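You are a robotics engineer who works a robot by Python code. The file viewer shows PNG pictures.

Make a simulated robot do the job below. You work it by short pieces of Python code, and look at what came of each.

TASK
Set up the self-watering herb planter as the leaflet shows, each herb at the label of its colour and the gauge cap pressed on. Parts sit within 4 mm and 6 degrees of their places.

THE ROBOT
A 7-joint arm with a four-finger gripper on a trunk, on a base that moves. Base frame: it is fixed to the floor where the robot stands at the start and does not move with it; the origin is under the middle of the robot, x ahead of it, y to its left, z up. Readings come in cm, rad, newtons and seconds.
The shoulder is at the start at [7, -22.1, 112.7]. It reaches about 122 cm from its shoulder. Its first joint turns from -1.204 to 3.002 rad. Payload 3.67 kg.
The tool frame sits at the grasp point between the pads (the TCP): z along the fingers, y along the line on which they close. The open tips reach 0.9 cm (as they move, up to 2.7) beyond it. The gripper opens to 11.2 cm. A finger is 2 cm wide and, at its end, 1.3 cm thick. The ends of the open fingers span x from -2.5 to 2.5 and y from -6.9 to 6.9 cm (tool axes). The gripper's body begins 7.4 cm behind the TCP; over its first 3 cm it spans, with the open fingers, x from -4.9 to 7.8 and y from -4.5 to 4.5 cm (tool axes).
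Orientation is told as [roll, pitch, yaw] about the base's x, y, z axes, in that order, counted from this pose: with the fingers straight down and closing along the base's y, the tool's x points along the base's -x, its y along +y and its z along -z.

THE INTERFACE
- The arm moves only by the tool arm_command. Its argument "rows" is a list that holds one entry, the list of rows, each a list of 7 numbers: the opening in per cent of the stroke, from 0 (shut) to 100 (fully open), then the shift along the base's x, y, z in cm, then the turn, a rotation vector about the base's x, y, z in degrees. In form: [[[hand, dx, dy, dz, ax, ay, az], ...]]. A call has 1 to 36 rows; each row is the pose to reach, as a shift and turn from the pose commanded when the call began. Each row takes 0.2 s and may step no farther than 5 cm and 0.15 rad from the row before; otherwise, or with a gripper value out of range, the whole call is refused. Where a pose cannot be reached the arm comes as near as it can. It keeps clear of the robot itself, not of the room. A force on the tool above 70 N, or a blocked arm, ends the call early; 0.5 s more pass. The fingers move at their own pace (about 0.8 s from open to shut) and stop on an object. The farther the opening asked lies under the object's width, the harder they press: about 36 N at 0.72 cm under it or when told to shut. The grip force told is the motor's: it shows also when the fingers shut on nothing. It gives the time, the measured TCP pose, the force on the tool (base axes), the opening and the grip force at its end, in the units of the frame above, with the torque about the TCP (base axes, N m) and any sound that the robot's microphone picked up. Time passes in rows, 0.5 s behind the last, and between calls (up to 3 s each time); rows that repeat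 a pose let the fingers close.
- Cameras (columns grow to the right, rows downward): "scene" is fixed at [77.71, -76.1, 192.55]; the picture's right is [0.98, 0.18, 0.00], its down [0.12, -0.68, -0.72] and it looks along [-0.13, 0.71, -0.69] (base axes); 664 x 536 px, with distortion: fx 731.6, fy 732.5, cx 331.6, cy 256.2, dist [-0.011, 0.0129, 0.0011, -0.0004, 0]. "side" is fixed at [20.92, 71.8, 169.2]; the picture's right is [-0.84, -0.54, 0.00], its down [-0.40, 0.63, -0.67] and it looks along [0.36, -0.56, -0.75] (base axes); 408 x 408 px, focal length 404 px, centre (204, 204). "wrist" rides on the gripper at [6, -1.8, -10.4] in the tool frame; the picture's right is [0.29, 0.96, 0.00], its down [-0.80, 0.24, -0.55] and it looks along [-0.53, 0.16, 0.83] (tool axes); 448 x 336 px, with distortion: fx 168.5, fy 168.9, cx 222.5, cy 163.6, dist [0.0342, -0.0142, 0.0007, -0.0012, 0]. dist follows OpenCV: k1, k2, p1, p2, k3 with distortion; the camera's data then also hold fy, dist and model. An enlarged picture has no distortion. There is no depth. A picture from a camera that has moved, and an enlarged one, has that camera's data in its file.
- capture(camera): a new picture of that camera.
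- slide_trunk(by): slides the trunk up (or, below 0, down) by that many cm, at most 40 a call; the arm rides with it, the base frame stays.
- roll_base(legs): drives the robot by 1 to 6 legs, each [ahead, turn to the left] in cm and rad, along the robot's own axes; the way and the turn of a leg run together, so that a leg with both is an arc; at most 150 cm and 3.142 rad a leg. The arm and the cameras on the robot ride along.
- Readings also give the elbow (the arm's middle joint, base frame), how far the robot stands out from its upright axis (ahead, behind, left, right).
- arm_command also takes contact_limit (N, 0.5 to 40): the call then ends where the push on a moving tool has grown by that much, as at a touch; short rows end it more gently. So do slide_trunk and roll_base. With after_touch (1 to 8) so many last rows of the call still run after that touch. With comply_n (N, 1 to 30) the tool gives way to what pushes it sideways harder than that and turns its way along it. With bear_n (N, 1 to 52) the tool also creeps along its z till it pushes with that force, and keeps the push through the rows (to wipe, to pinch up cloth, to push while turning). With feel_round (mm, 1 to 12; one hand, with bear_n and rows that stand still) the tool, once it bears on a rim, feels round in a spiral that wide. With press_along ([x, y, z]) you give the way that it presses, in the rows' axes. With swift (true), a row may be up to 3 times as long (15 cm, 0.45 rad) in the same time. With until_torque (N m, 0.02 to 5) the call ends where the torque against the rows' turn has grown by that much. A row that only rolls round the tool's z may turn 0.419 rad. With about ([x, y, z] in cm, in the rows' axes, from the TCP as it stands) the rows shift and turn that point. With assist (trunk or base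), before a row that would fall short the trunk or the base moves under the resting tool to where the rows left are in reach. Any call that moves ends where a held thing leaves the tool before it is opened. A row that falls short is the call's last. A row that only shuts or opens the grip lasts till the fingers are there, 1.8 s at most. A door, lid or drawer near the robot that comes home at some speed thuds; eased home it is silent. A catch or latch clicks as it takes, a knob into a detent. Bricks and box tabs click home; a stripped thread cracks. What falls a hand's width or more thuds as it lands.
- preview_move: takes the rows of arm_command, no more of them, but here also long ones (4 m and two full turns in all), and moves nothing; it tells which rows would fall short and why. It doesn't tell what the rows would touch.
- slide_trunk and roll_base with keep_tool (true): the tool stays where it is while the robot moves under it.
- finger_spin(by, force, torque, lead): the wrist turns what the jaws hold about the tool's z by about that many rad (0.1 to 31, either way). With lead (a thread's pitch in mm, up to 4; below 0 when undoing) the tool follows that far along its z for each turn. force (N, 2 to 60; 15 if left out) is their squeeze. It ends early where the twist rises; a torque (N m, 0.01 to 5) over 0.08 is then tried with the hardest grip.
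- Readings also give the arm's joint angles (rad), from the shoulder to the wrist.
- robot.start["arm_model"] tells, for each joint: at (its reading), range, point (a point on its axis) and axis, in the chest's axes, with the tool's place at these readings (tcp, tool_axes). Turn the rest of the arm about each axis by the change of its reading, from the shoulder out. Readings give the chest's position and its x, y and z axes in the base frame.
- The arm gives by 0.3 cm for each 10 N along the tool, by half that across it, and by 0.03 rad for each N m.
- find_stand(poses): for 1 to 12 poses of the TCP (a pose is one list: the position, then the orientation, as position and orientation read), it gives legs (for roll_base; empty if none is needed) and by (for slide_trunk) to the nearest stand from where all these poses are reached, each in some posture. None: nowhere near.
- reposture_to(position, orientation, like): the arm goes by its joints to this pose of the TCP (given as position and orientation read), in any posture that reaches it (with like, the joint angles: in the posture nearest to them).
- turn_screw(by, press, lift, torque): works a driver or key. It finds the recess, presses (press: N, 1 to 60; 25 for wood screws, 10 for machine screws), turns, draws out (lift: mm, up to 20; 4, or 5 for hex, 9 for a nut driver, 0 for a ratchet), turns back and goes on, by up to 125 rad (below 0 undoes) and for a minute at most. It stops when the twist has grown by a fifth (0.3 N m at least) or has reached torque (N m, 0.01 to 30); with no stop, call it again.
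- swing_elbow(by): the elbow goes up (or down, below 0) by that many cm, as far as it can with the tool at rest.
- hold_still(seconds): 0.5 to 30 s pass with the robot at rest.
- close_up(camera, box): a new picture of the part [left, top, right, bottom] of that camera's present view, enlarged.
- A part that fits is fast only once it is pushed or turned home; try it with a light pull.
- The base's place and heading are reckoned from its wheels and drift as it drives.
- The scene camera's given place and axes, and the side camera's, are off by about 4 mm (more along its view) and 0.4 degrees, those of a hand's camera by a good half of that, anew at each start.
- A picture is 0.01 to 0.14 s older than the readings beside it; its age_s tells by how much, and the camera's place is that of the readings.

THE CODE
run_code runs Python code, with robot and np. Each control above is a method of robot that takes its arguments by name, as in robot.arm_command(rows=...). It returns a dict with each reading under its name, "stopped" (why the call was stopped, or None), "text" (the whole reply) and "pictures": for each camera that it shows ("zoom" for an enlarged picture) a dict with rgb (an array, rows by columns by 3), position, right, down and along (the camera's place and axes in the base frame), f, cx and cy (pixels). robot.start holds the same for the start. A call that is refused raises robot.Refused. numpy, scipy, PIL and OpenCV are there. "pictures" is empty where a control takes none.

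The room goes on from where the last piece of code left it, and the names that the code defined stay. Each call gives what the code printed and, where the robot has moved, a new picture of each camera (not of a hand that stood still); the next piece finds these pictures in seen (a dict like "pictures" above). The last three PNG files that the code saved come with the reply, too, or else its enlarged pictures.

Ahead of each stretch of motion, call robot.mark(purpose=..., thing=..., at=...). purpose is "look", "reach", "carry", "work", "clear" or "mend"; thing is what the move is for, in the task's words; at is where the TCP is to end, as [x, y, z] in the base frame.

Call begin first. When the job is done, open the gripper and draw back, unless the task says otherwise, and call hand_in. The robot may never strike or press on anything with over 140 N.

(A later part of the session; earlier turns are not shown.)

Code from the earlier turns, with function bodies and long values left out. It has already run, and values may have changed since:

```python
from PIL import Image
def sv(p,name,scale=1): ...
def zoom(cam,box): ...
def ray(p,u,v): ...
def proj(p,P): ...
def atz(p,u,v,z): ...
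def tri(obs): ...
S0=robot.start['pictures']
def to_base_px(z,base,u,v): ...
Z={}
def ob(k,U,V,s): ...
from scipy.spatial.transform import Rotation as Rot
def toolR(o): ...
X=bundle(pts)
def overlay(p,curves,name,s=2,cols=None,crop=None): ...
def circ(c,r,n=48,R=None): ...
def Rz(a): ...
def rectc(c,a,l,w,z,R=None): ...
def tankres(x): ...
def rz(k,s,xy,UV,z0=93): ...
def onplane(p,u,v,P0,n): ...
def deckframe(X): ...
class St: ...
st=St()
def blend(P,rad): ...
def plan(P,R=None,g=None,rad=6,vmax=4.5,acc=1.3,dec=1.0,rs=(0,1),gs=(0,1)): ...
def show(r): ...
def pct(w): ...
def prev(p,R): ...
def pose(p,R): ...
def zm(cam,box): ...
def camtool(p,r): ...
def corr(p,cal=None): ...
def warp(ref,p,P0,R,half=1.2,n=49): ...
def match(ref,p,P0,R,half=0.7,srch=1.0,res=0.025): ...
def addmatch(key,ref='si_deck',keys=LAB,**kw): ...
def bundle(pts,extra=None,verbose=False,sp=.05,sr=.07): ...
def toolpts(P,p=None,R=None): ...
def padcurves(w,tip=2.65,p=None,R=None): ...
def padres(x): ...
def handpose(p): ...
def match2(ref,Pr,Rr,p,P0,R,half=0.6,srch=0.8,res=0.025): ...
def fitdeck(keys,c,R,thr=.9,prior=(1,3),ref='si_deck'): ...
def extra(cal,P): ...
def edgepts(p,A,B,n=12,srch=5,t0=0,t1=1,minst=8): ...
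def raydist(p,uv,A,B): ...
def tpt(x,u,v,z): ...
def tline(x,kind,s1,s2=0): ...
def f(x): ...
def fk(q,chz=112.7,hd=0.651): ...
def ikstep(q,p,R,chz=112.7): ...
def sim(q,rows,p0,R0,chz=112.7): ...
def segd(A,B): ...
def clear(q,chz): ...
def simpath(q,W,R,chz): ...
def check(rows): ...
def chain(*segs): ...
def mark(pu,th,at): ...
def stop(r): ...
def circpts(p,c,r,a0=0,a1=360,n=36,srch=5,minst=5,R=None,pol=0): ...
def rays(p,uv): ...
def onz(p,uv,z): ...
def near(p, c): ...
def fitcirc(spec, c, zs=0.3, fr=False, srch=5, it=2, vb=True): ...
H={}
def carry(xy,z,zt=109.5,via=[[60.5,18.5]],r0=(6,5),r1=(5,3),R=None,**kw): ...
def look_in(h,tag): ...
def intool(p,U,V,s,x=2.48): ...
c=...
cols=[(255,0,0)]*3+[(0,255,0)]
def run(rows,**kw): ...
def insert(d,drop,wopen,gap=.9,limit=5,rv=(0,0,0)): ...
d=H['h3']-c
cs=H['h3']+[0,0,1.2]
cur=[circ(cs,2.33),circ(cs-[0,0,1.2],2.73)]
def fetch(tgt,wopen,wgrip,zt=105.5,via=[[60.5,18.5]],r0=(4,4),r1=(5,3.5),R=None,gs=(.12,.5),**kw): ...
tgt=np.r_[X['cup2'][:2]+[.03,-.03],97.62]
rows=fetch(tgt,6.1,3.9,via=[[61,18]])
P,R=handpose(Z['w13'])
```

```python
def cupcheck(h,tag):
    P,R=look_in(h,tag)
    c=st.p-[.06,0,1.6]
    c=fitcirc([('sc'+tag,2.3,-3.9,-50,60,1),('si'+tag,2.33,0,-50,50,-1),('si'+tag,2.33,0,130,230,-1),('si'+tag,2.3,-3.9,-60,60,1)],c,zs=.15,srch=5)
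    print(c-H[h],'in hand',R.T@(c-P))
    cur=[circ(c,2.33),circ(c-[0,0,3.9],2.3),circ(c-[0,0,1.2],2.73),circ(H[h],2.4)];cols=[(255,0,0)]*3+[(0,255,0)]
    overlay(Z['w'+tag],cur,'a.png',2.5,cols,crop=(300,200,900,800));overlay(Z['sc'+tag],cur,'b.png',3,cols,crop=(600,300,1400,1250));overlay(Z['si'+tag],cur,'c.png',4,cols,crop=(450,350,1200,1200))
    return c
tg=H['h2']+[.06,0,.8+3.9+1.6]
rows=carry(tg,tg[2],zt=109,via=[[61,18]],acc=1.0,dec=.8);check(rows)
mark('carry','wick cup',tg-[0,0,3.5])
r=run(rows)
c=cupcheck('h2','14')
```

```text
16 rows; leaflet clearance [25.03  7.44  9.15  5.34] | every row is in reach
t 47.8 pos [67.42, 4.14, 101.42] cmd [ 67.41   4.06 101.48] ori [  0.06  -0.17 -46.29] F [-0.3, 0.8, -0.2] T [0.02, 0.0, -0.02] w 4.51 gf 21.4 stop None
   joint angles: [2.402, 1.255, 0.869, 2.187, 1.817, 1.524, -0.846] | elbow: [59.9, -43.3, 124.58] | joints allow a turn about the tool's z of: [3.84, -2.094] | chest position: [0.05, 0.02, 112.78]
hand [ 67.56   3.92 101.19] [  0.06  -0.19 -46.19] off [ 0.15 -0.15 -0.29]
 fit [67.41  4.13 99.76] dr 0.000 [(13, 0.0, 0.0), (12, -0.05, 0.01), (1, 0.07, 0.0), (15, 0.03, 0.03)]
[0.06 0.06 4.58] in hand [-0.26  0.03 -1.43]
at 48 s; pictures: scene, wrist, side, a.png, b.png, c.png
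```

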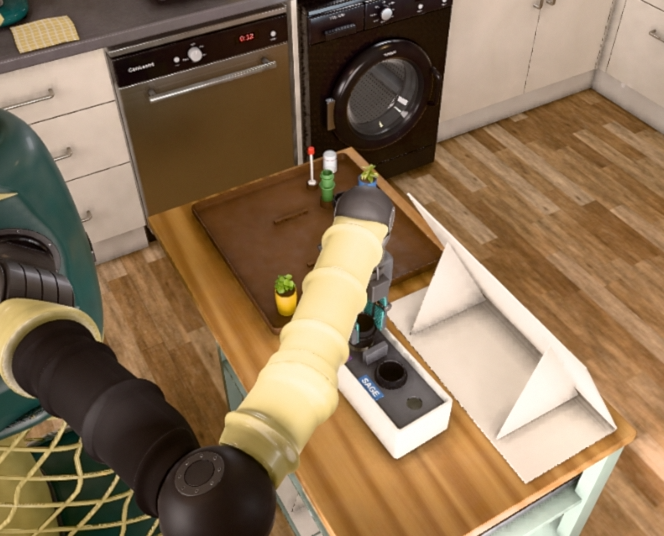

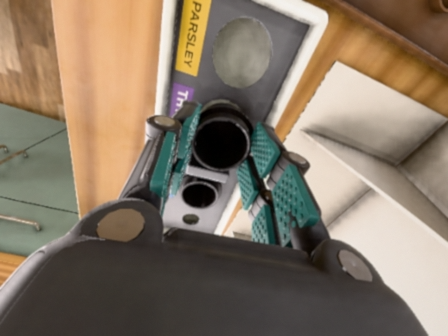

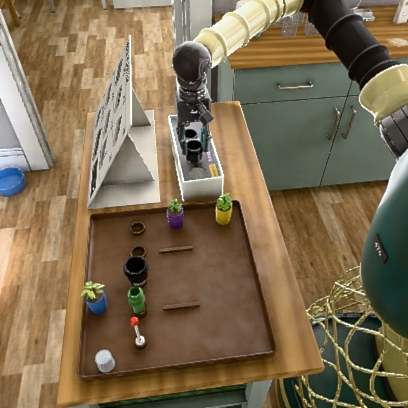

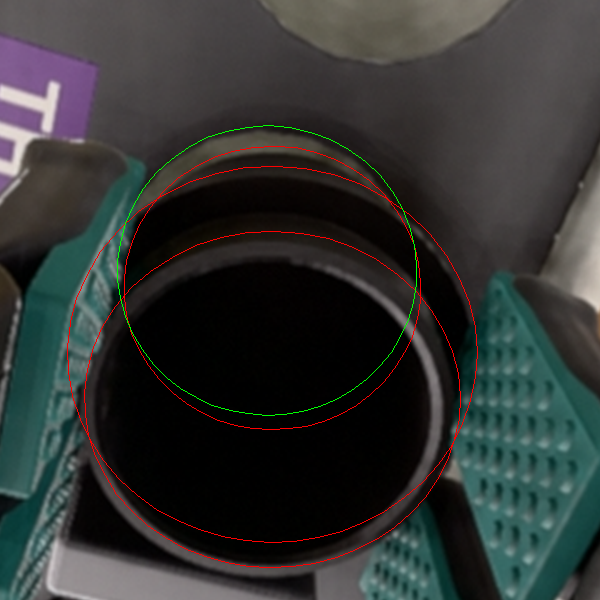

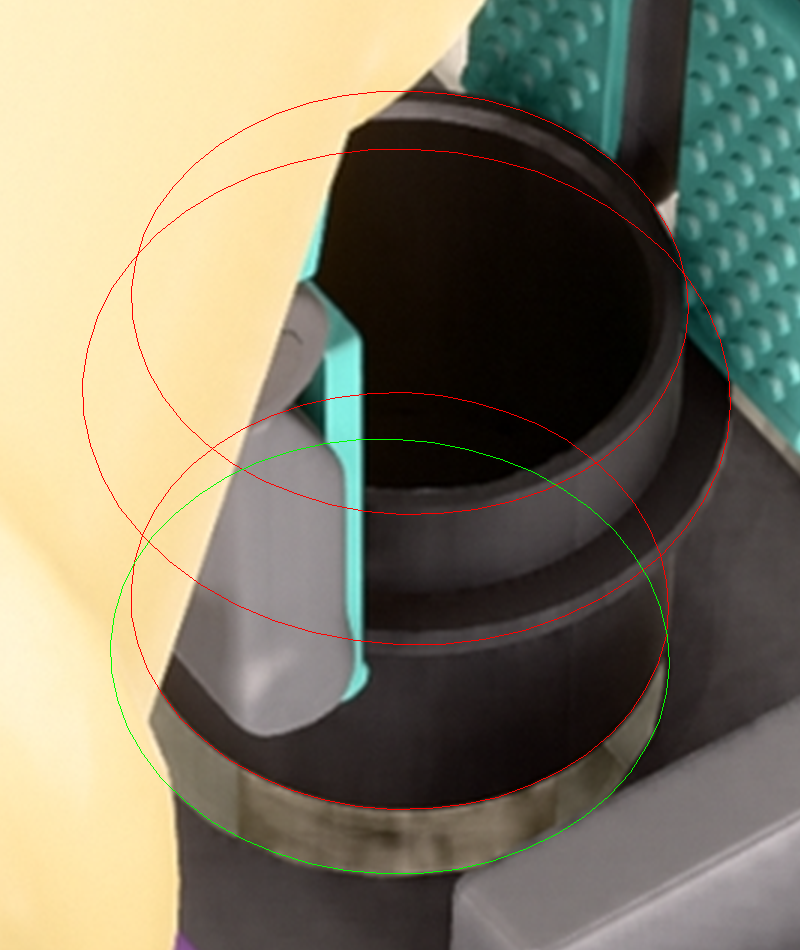

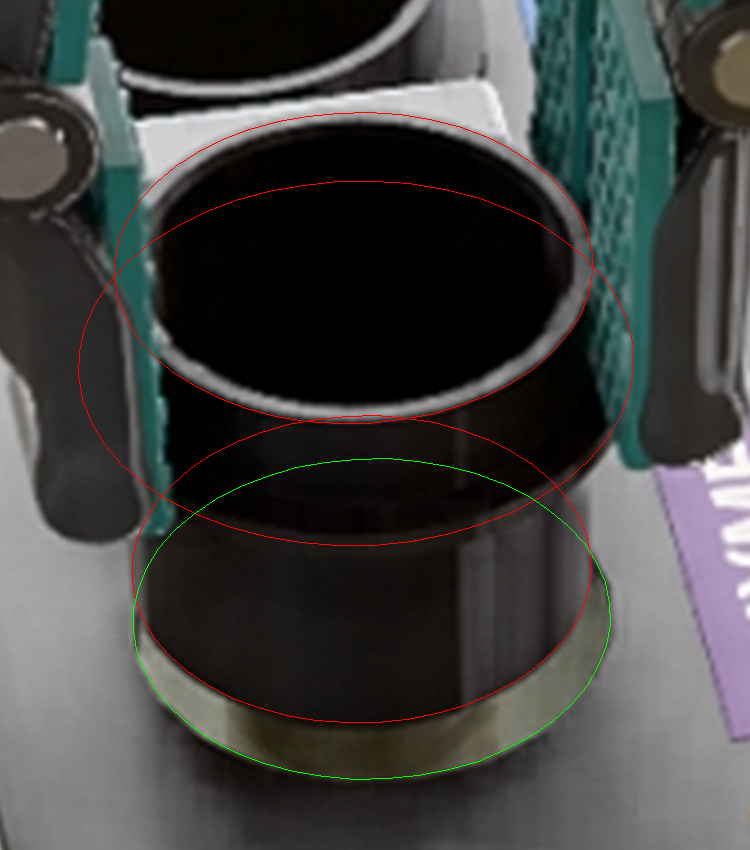

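```python
d=H['h2']-c
mark('carry','wick cup',st.p+[d[0],d[1],-3.36])
r=insert(d,3.36,5.2,gap=.7)
assert r['stopped'] is None
tgt=np.r_[X['cup1'][:2]+[.03,-.03],97.62]
rows=fetch(tgt,6.1,3.9,via=[]);check(rows)
mark('reach','wick cup',tgt)
r=run(rows)
Z['w15']=zm('wrist',[160,85,290,183]);Z['si15']=zm('side',[100,230,170,300]);Z['si15t']=zm('side',[150,105,250,205])
P,R=handpose(Z['w15']);print('hand',P,'off',P-st.p)
overlay(Z['si15'],[circ(X['cup1'],2.33)],'a.png',2)
Image.fromarray(np.hstack([Z['w10']['rgb'],Z['w15']['rgb']]).astype('uint8')).resize((1344,500)).save('b.png')
overlay(Z['si15t'],[circ(H[k]+[0,0,1.22],2.33) for k in('h2','h3')],'c.png',2)
```

```text
t 50.3 pos [67.4, 3.96, 97.98] cmd [67.35  4.   98.12] ori [  0.06  -0.11 -46.29] F [-0.7, -0.1, -0.3] T [0.02, 0.01, 0.0] w 5.17 gf 0.1 stop None
   joint angles: [2.367, 1.264, 0.84, 2.203, 1.768, 1.477, -0.84] | elbow: [59.71, -43.36, 124.21] | joints allow a turn about the tool's z of: [3.84, -2.094] | chest position: [0.06, 0.02, 112.78]
19 rows; leaflet clearance [23.25 10.83  6.05  3.77] | every row is in reach
t 55.0 pos [58.67, 40.08, 97.66] cmd [58.6  39.98 97.62] ori [ -0.06  -0.17 -46.29] F [0.1, 0.2, -0.4] T [0.03, 0.02, -0.02] w 4.47 gf 21.3 stop None
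   mean force: [-0.11, -0.13, 1.75] | joint angles: [2.1, 0.483, 1.033, 1.827, 1.976, 1.22, -0.541] | elbow: [65.35, -5.18, 135.14] | joints allow a turn about the tool's z of: [4.189, -2.443] | chest position: [0.02, 0.05, 112.8]
hand [58.84 39.8  97.43] off [ 0.23 -0.18 -0.19]
at 55 s; pictures: scene, wrist, side, a.png, b.png, c.png
```

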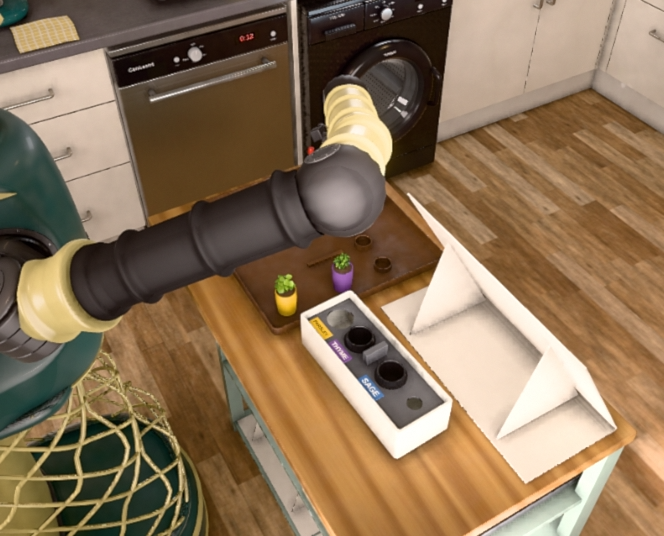

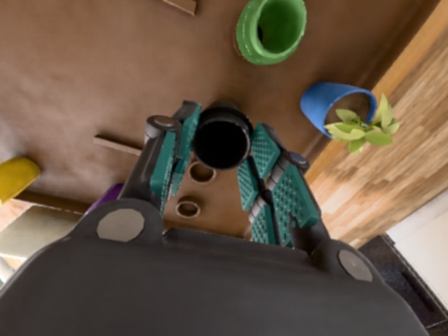

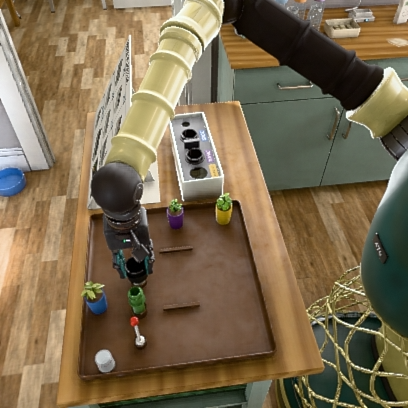

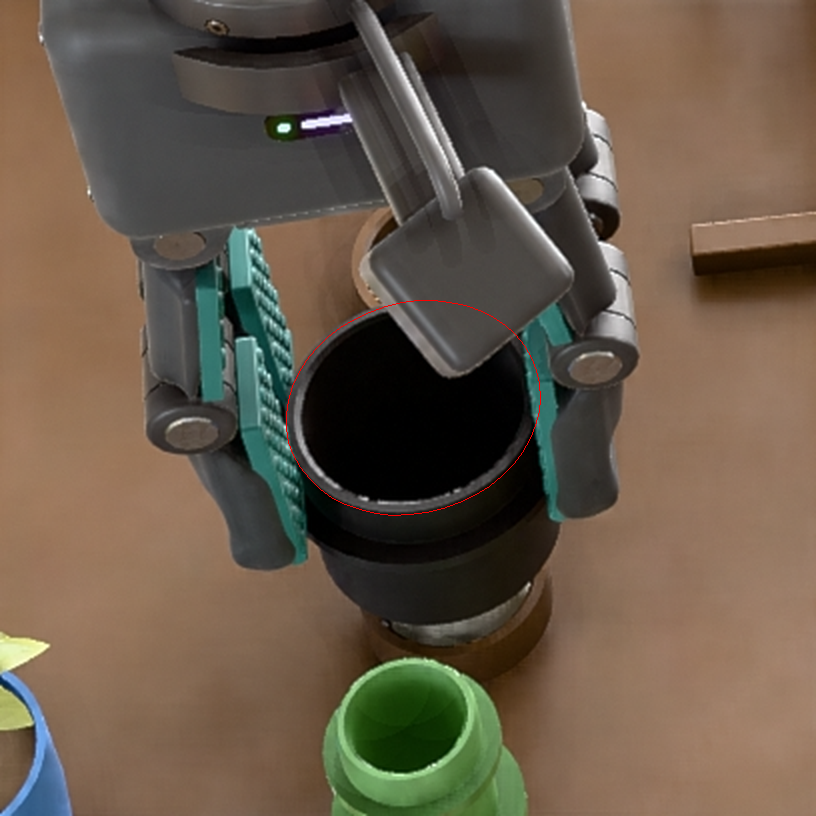

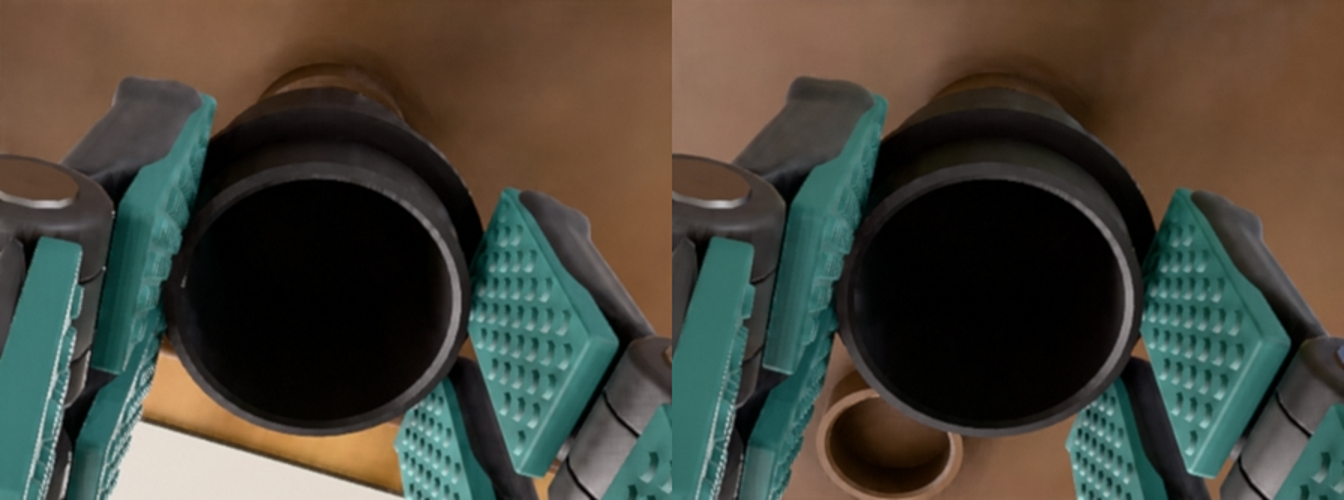

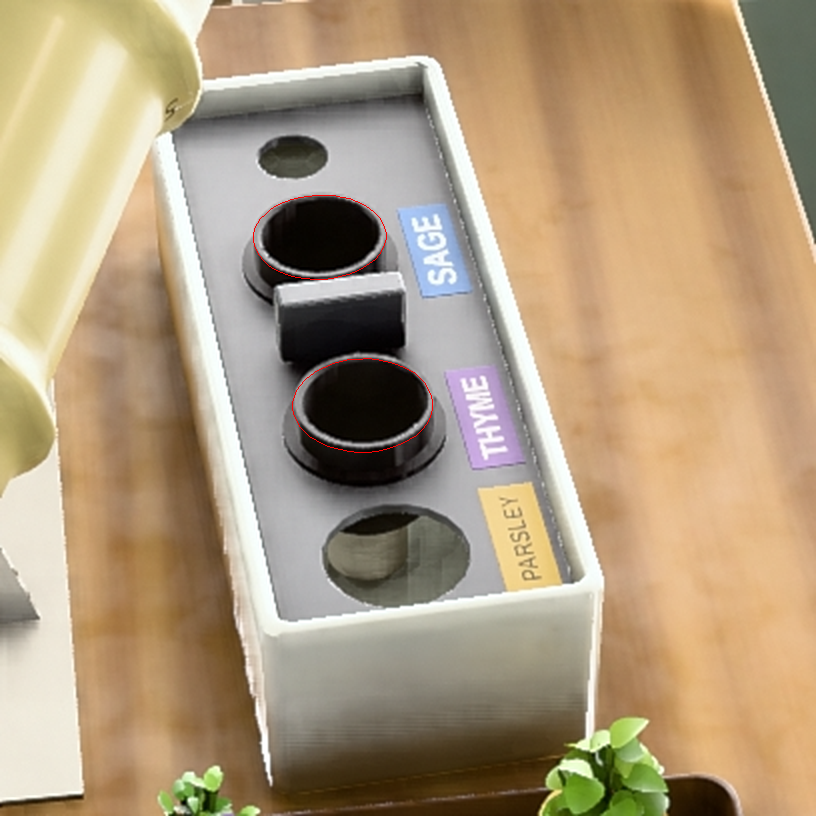

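```python
H['h1'][2]=95.17
tg=H['h1']+[.02,-.04,.8+3.9+1.65]
rows=carry(tg,tg[2],zt=109,via=[],acc=1.0,dec=.8);check(rows)
mark('carry','wick cup',tg-[0,0,3.5])
r=run(rows)
c=cupcheck('h1','16')
```

```text
16 rows; leaflet clearance [23.1  11.22  9.53  5.86] | every row is in reach
t 58.5 pos [63.27, 8.39, 101.52] cmd [ 63.22   8.37 101.52] ori [ -0.06  -0.29 -46.29] F [0.1, 0.3, -0.7] T [0.0, 0.0, 0.02] w 4.47 gf 20.9 stop None
   joint angles: [2.365, 1.157, 0.909, 2.238, 1.852, 1.464, -0.724] | elbow: [61.43, -39.5, 127.9] | joints allow a turn about the tool's z of: [4.538, -2.269] | chest position: [0.05, 0.01, 112.78]
hand [ 63.37   8.12 101.29] [ -0.14  -0.25 -46.23] off [ 0.15 -0.25 -0.23]
 fit [63.17  8.35 99.89] dr 0.002 [(6, -0.0, 0.01), (12, -0.01, 0.01), (10, 0.03, 0.01), (15, 0.06, 0.02)]
[-0.03 -0.05  4.72] in hand [-0.32  0.02 -1.4 ]
at 59 s; pictures: scene, wrist, side, a.png, b.png, c.png
```

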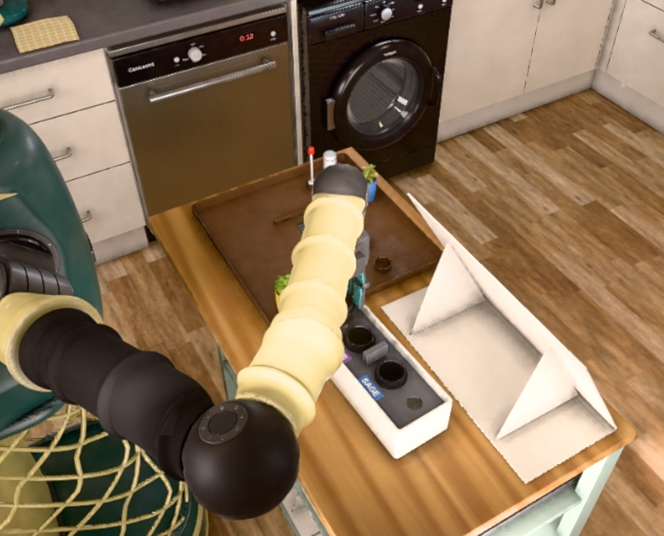

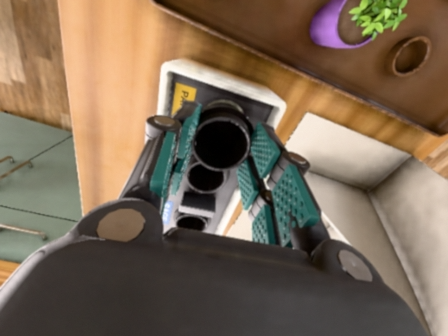

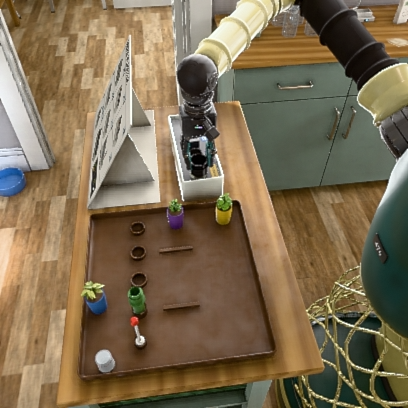

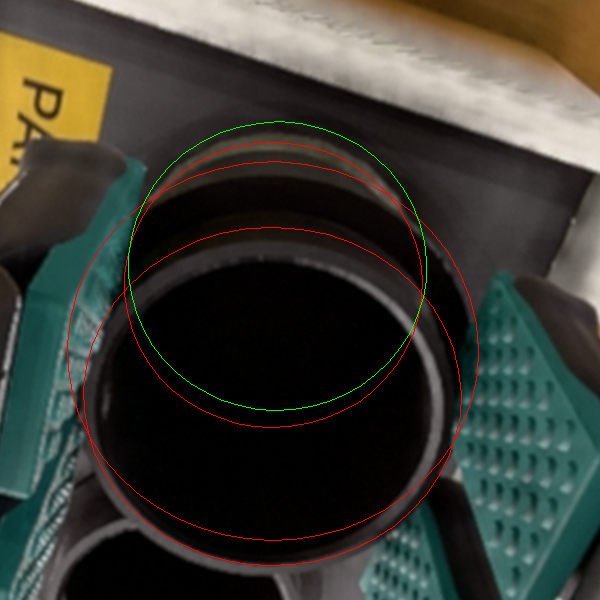

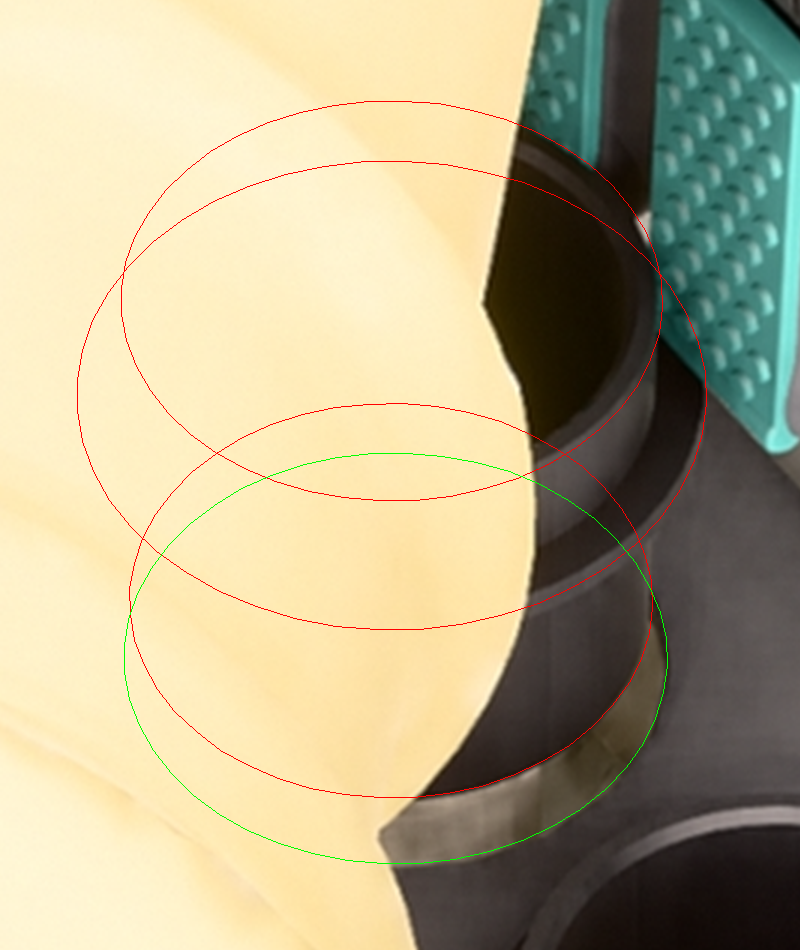

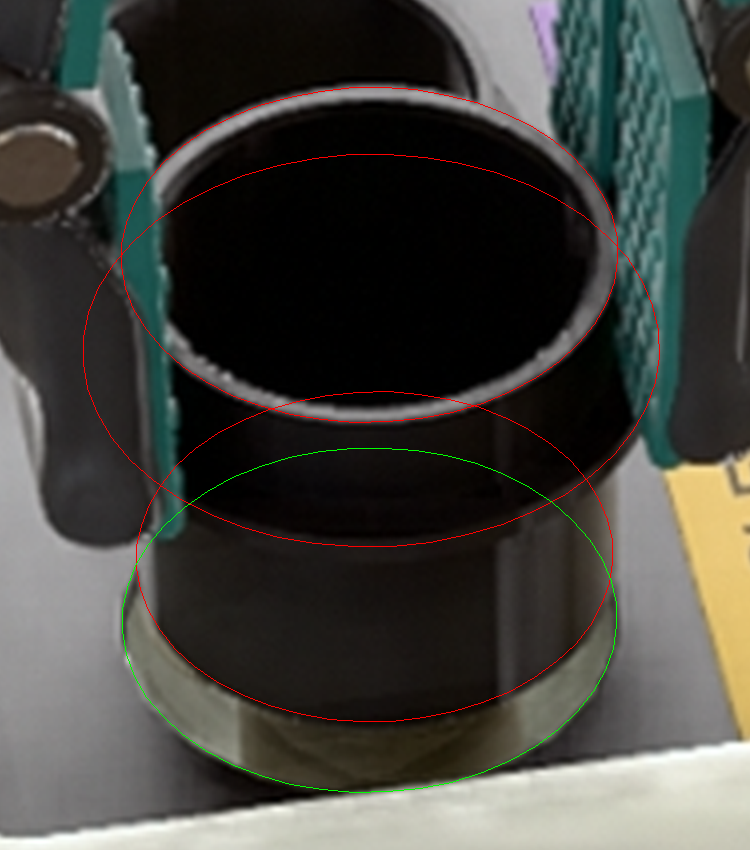

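```python
d=(H['h1']-c)+[.02,.02,0]
mark('carry','wick cup',st.p+[d[0],d[1],-3.48])
r=insert(d,3.48,5.2,gap=.8)
for n_,z0,UV in (('rim o',97.6,[(382,509),(518,509),(450,467),(450,552)]),('rim i',97.6,[(392,509),(508,509),(450,543)]),('fl1 top',96.8,[(364,543),(537,543),(450,597)]),('fl1 bot',96.6,[(365,553),(536,553),(450,608)]),('fl2 top',94.6,[(357,643),(546,643),(451,703)]),('fl2 bot',94.4,[(357,653),(546,653),(451,713)]),('shaft',91,[(386,808),(521,808),(453,853)])):
    print(n_,rz('sc_p1',2,X['tube'],UV,z0))
Z['w15t']=zm('side',[112,278,162,328]);sv(Z['w15t'],'a.png',2)
Z['sc17']=zm('scene',[300,140,360,210]);sv(Z['sc17'],'b.png',1.5)
```

```text
t 60.9 pos [63.29, 8.48, 97.99] cmd [63.28  8.44 98.04] ori [ -0.06  -0.17 -46.29] F [0.7, 0.2, 1.8] T [-0.03, 0.01, -0.03] w 5.18 gf 0.1 stop None
   joint angles: [2.325, 1.159, 0.876, 2.248, 1.798, 1.414, -0.714] | elbow: [61.9, -38.87, 127.09] | joints allow a turn about the tool's z of: [4.538, -2.269] | chest position: [0.04, 0.02, 112.78]
rim o ('D 2.43 z 97.66', array([-0.01, -0.01,  0.01,  0.01]))
rim i ('D 2.06 z 97.70', array([ 0., -0.,  0.]))
fl1 top ('D 3.08 z 96.90', array([ 0., -0.,  0.]))
fl1 bot ('D 3.05 z 96.64', array([ 0., -0.,  0.]))
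fl2 top ('D 3.40 z 94.63', array([ 0.01, -0.01,  0.  ]))
fl2 bot ('D 3.40 z 94.41', array([ 0.01, -0.01,  0.  ]))
shaft ('D 2.47 z 90.77', array([ 0.01, -0.01,  0.  ]))
at 61 s; pictures: scene, wrist, side, a.png, b.png
```

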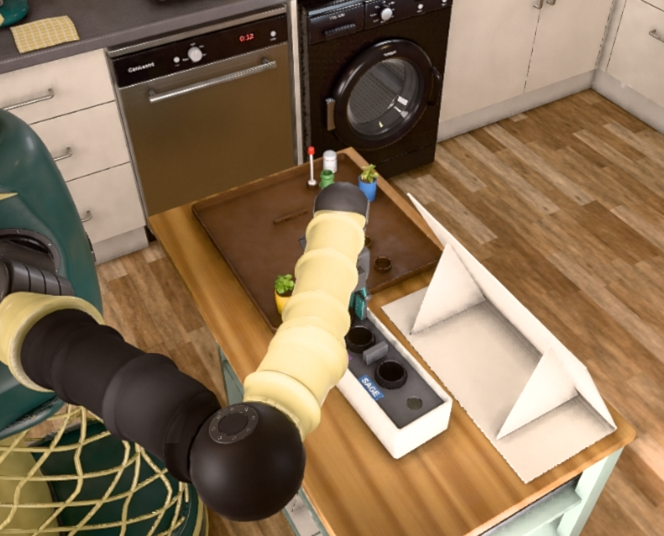

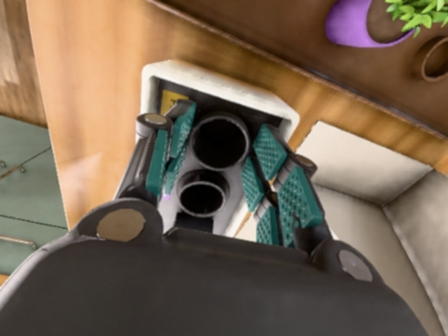

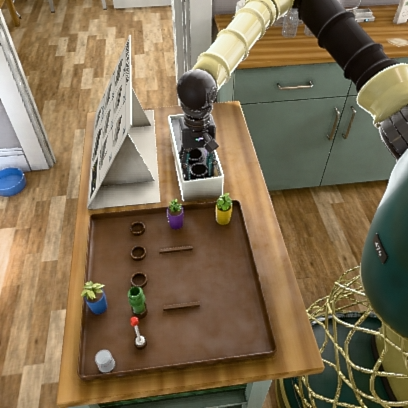

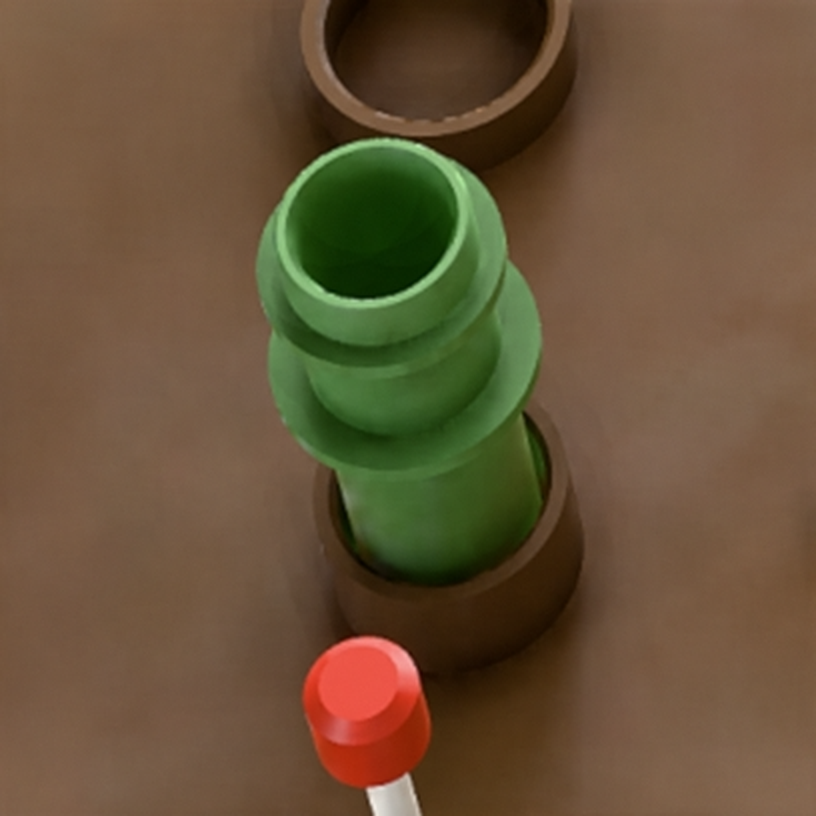

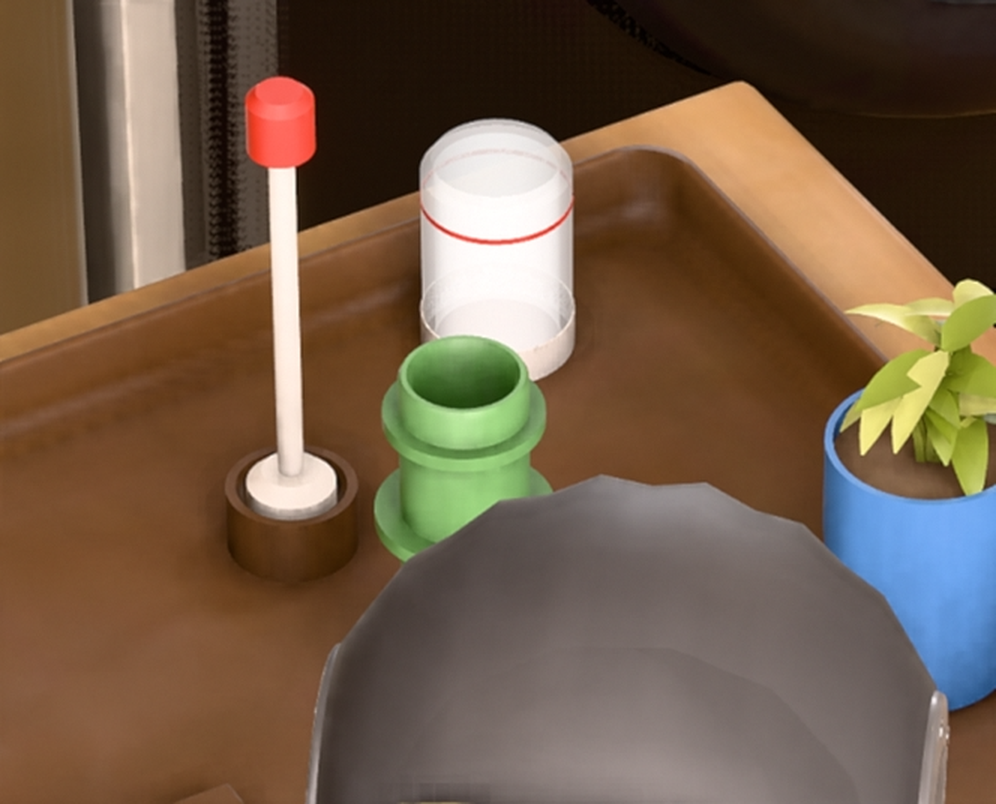

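```python
tgt=np.r_[X['tube'][:2]+[.02,-.02],97.85]
rows=fetch(tgt,4.7,2.35,via=[],gs=(.2,.7));check(rows)
mark('reach','gauge tube',tgt)
r=run(rows)
Z['w18']=zm('wrist',[160,85,290,183]);Z['si18']=zm('side',[100,255,170,325]);Z['si18t']=zm('side',[150,105,250,205]);Z['w18f']=zm('wrist',[180,0,380,150])
P,R=handpose(Z['w18']);print('hand',P,'off',P-st.p)
cur=[circ(X['tube'],1.22),circ(X['tube']-[0,0,3.04],1.7)]
overlay(Z['si18'],cur,'a.png',2);overlay(Z['w18'],cur,'b.png',2)
overlay(Z['si18t'],[circ(H[k]+[0,0,1.22],2.33) for k in('h1','h2','h3')],'c.png',2)
```

```text
19 rows; leaflet clearance [21.51 11.1   8.66  6.73] | every row is in reach
t 65.4 pos [53.74, 45.74, 97.75] cmd [53.75 45.72 97.85] ori [  0.    -0.23 -46.35] F [-0.7, -0.6, 1.5] T [0.03, 0.03, 0.0] w 2.81 gf 18.0 stop None
   mean force: [-0.03, -0.03, 0.39] | joint angles: [2.079, 0.36, 1.072, 1.773, 2.0, 1.211, -0.466] | elbow: [63.67, 1.27, 135.57] | joints allow a turn about the tool's z of: [4.014, -2.618] | chest position: [0.03, -0.06, 112.87]
hand [53.79 45.44 97.67] off [ 0.04 -0.28 -0.18]
at 65 s; pictures: scene, wrist, side, a.png, b.png, c.png
```

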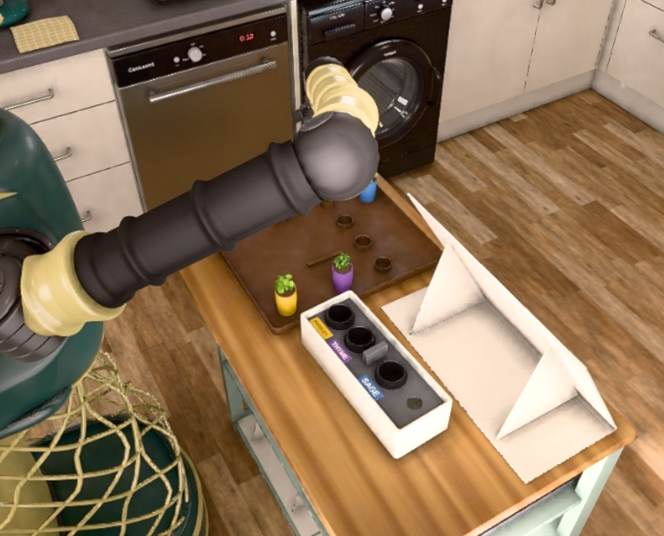

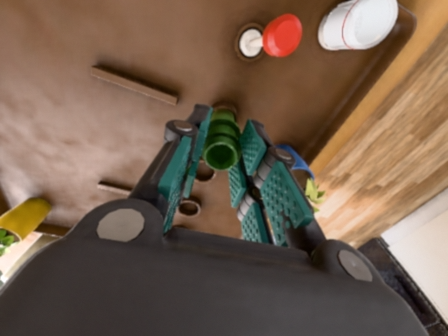

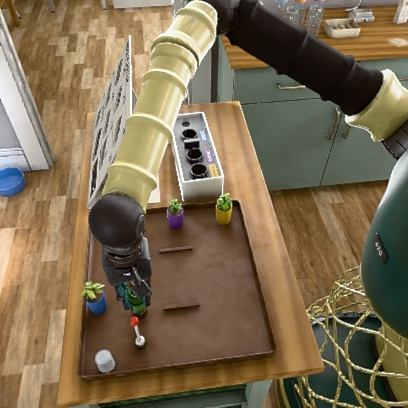

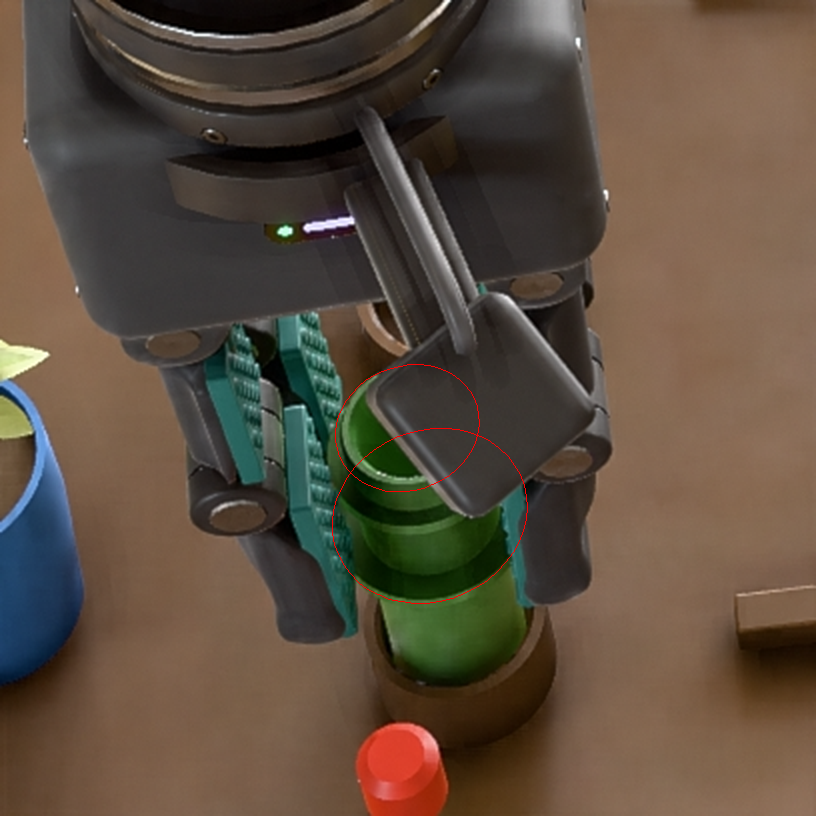

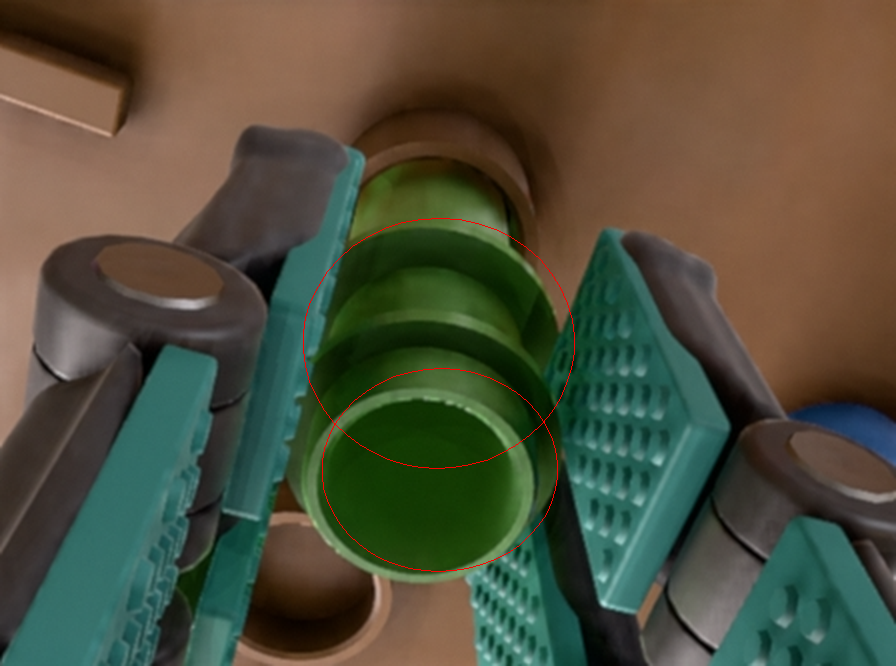

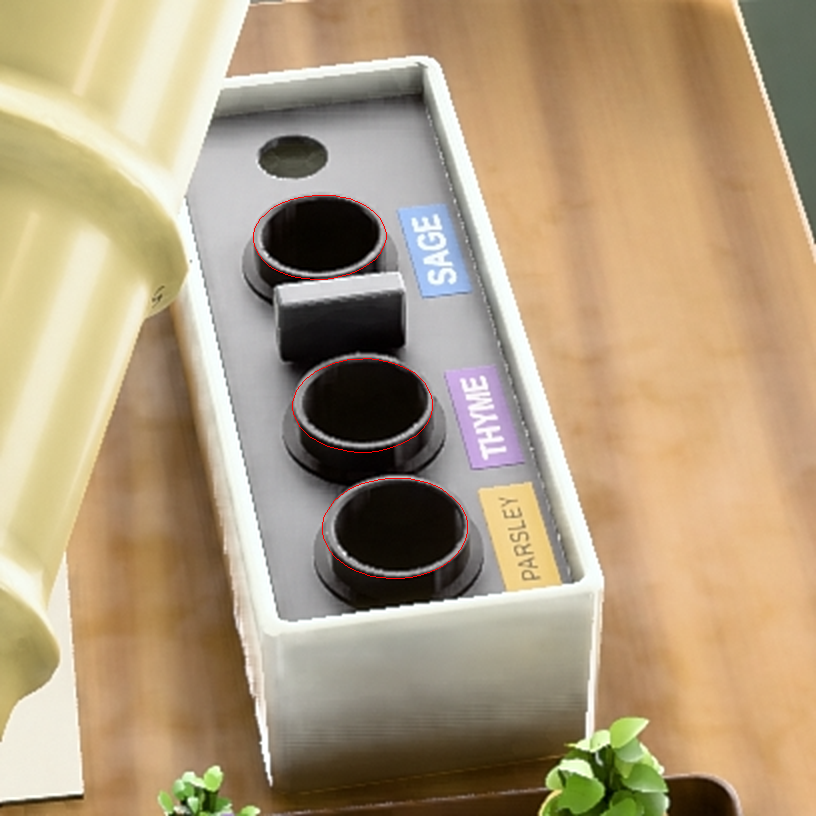

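```python
tg=H['h4']+[.03,-.02,.8+8.8]
rows=carry(tg,tg[2],zt=109.5,via=[[62,16]],r0=(6,6),acc=1.0,dec=.8);check(rows)
mark('carry','gauge tube',tg-[0,0,6.15])
r=run(rows)
tag='19'
uv=proj(corr(dict(S0['side'],cam='side')),H['h4']+[0,0,4])[0];Z['si'+tag]=zm('side',[uv[0]-30,uv[1]-30,uv[0]+30,uv[1]+30])
uv=proj(corr(dict(S0['scene'],cam='scene')),H['h4']+[0,0,4])[0];Z['sc'+tag]=zm('scene',[uv[0]-55,uv[1]-45,uv[0]+55,uv[1]+45])
Z['w'+tag]=zm('wrist',[165,80,285,170])
P,R=handpose(Z['w'+tag]);print('hand',P,'off',P-st.p)
top=st.p+[0,0,-.18]
def tubecur(top,tilt=(0,0)):
    Rt=Rot.from_rotvec([tilt[0],tilt[1],0]).as_matrix()
    return [circ(top+Rt@[0,0,dz],r_,R=Rt) for r_,dz in((1.22,0),(1.54,-.77),(1.7,-3.04),(1.22,-8.62))]
cur=tubecur(top)+[circ(H['h4'],1.3)];cols=[(255,0,0)]*4+[(0,255,255)]
overlay(Z['w'+tag],cur,'a.png',2.5,cols);overlay(Z['sc'+tag],cur,'b.png',2.5,cols,crop=(450,150,1250,1200));overlay(Z['si'+tag],cur,'c.png',3.5,cols,crop=(350,250,1100,1150))
```

```text
21 rows; leaflet clearance [21.46 13.18  9.59  5.93] | every row is in reach
t 70.8 pos [77.76, -6.97, 104.7] cmd [ 77.89  -7.06 104.78] ori [  0.    -0.23 -46.35] F [-0.2, 0.5, 0.6] T [0.01, 0.02, -0.01] w 2.81 gf 16.7 stop None
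   joint angles: [2.471, 1.436, 0.888, 1.988, 1.752, 1.723, -1.154] | elbow: [56.38, -49.16, 119.22] | joints allow a turn about the tool's z of: [4.014, -1.745] | chest position: [0.07, -0.11, 112.82]
hand [ 77.96  -7.18 104.48] off [ 0.07 -0.11 -0.3 ]
at 71 s; pictures: scene, wrist, side, a.png, b.png, c.png
```

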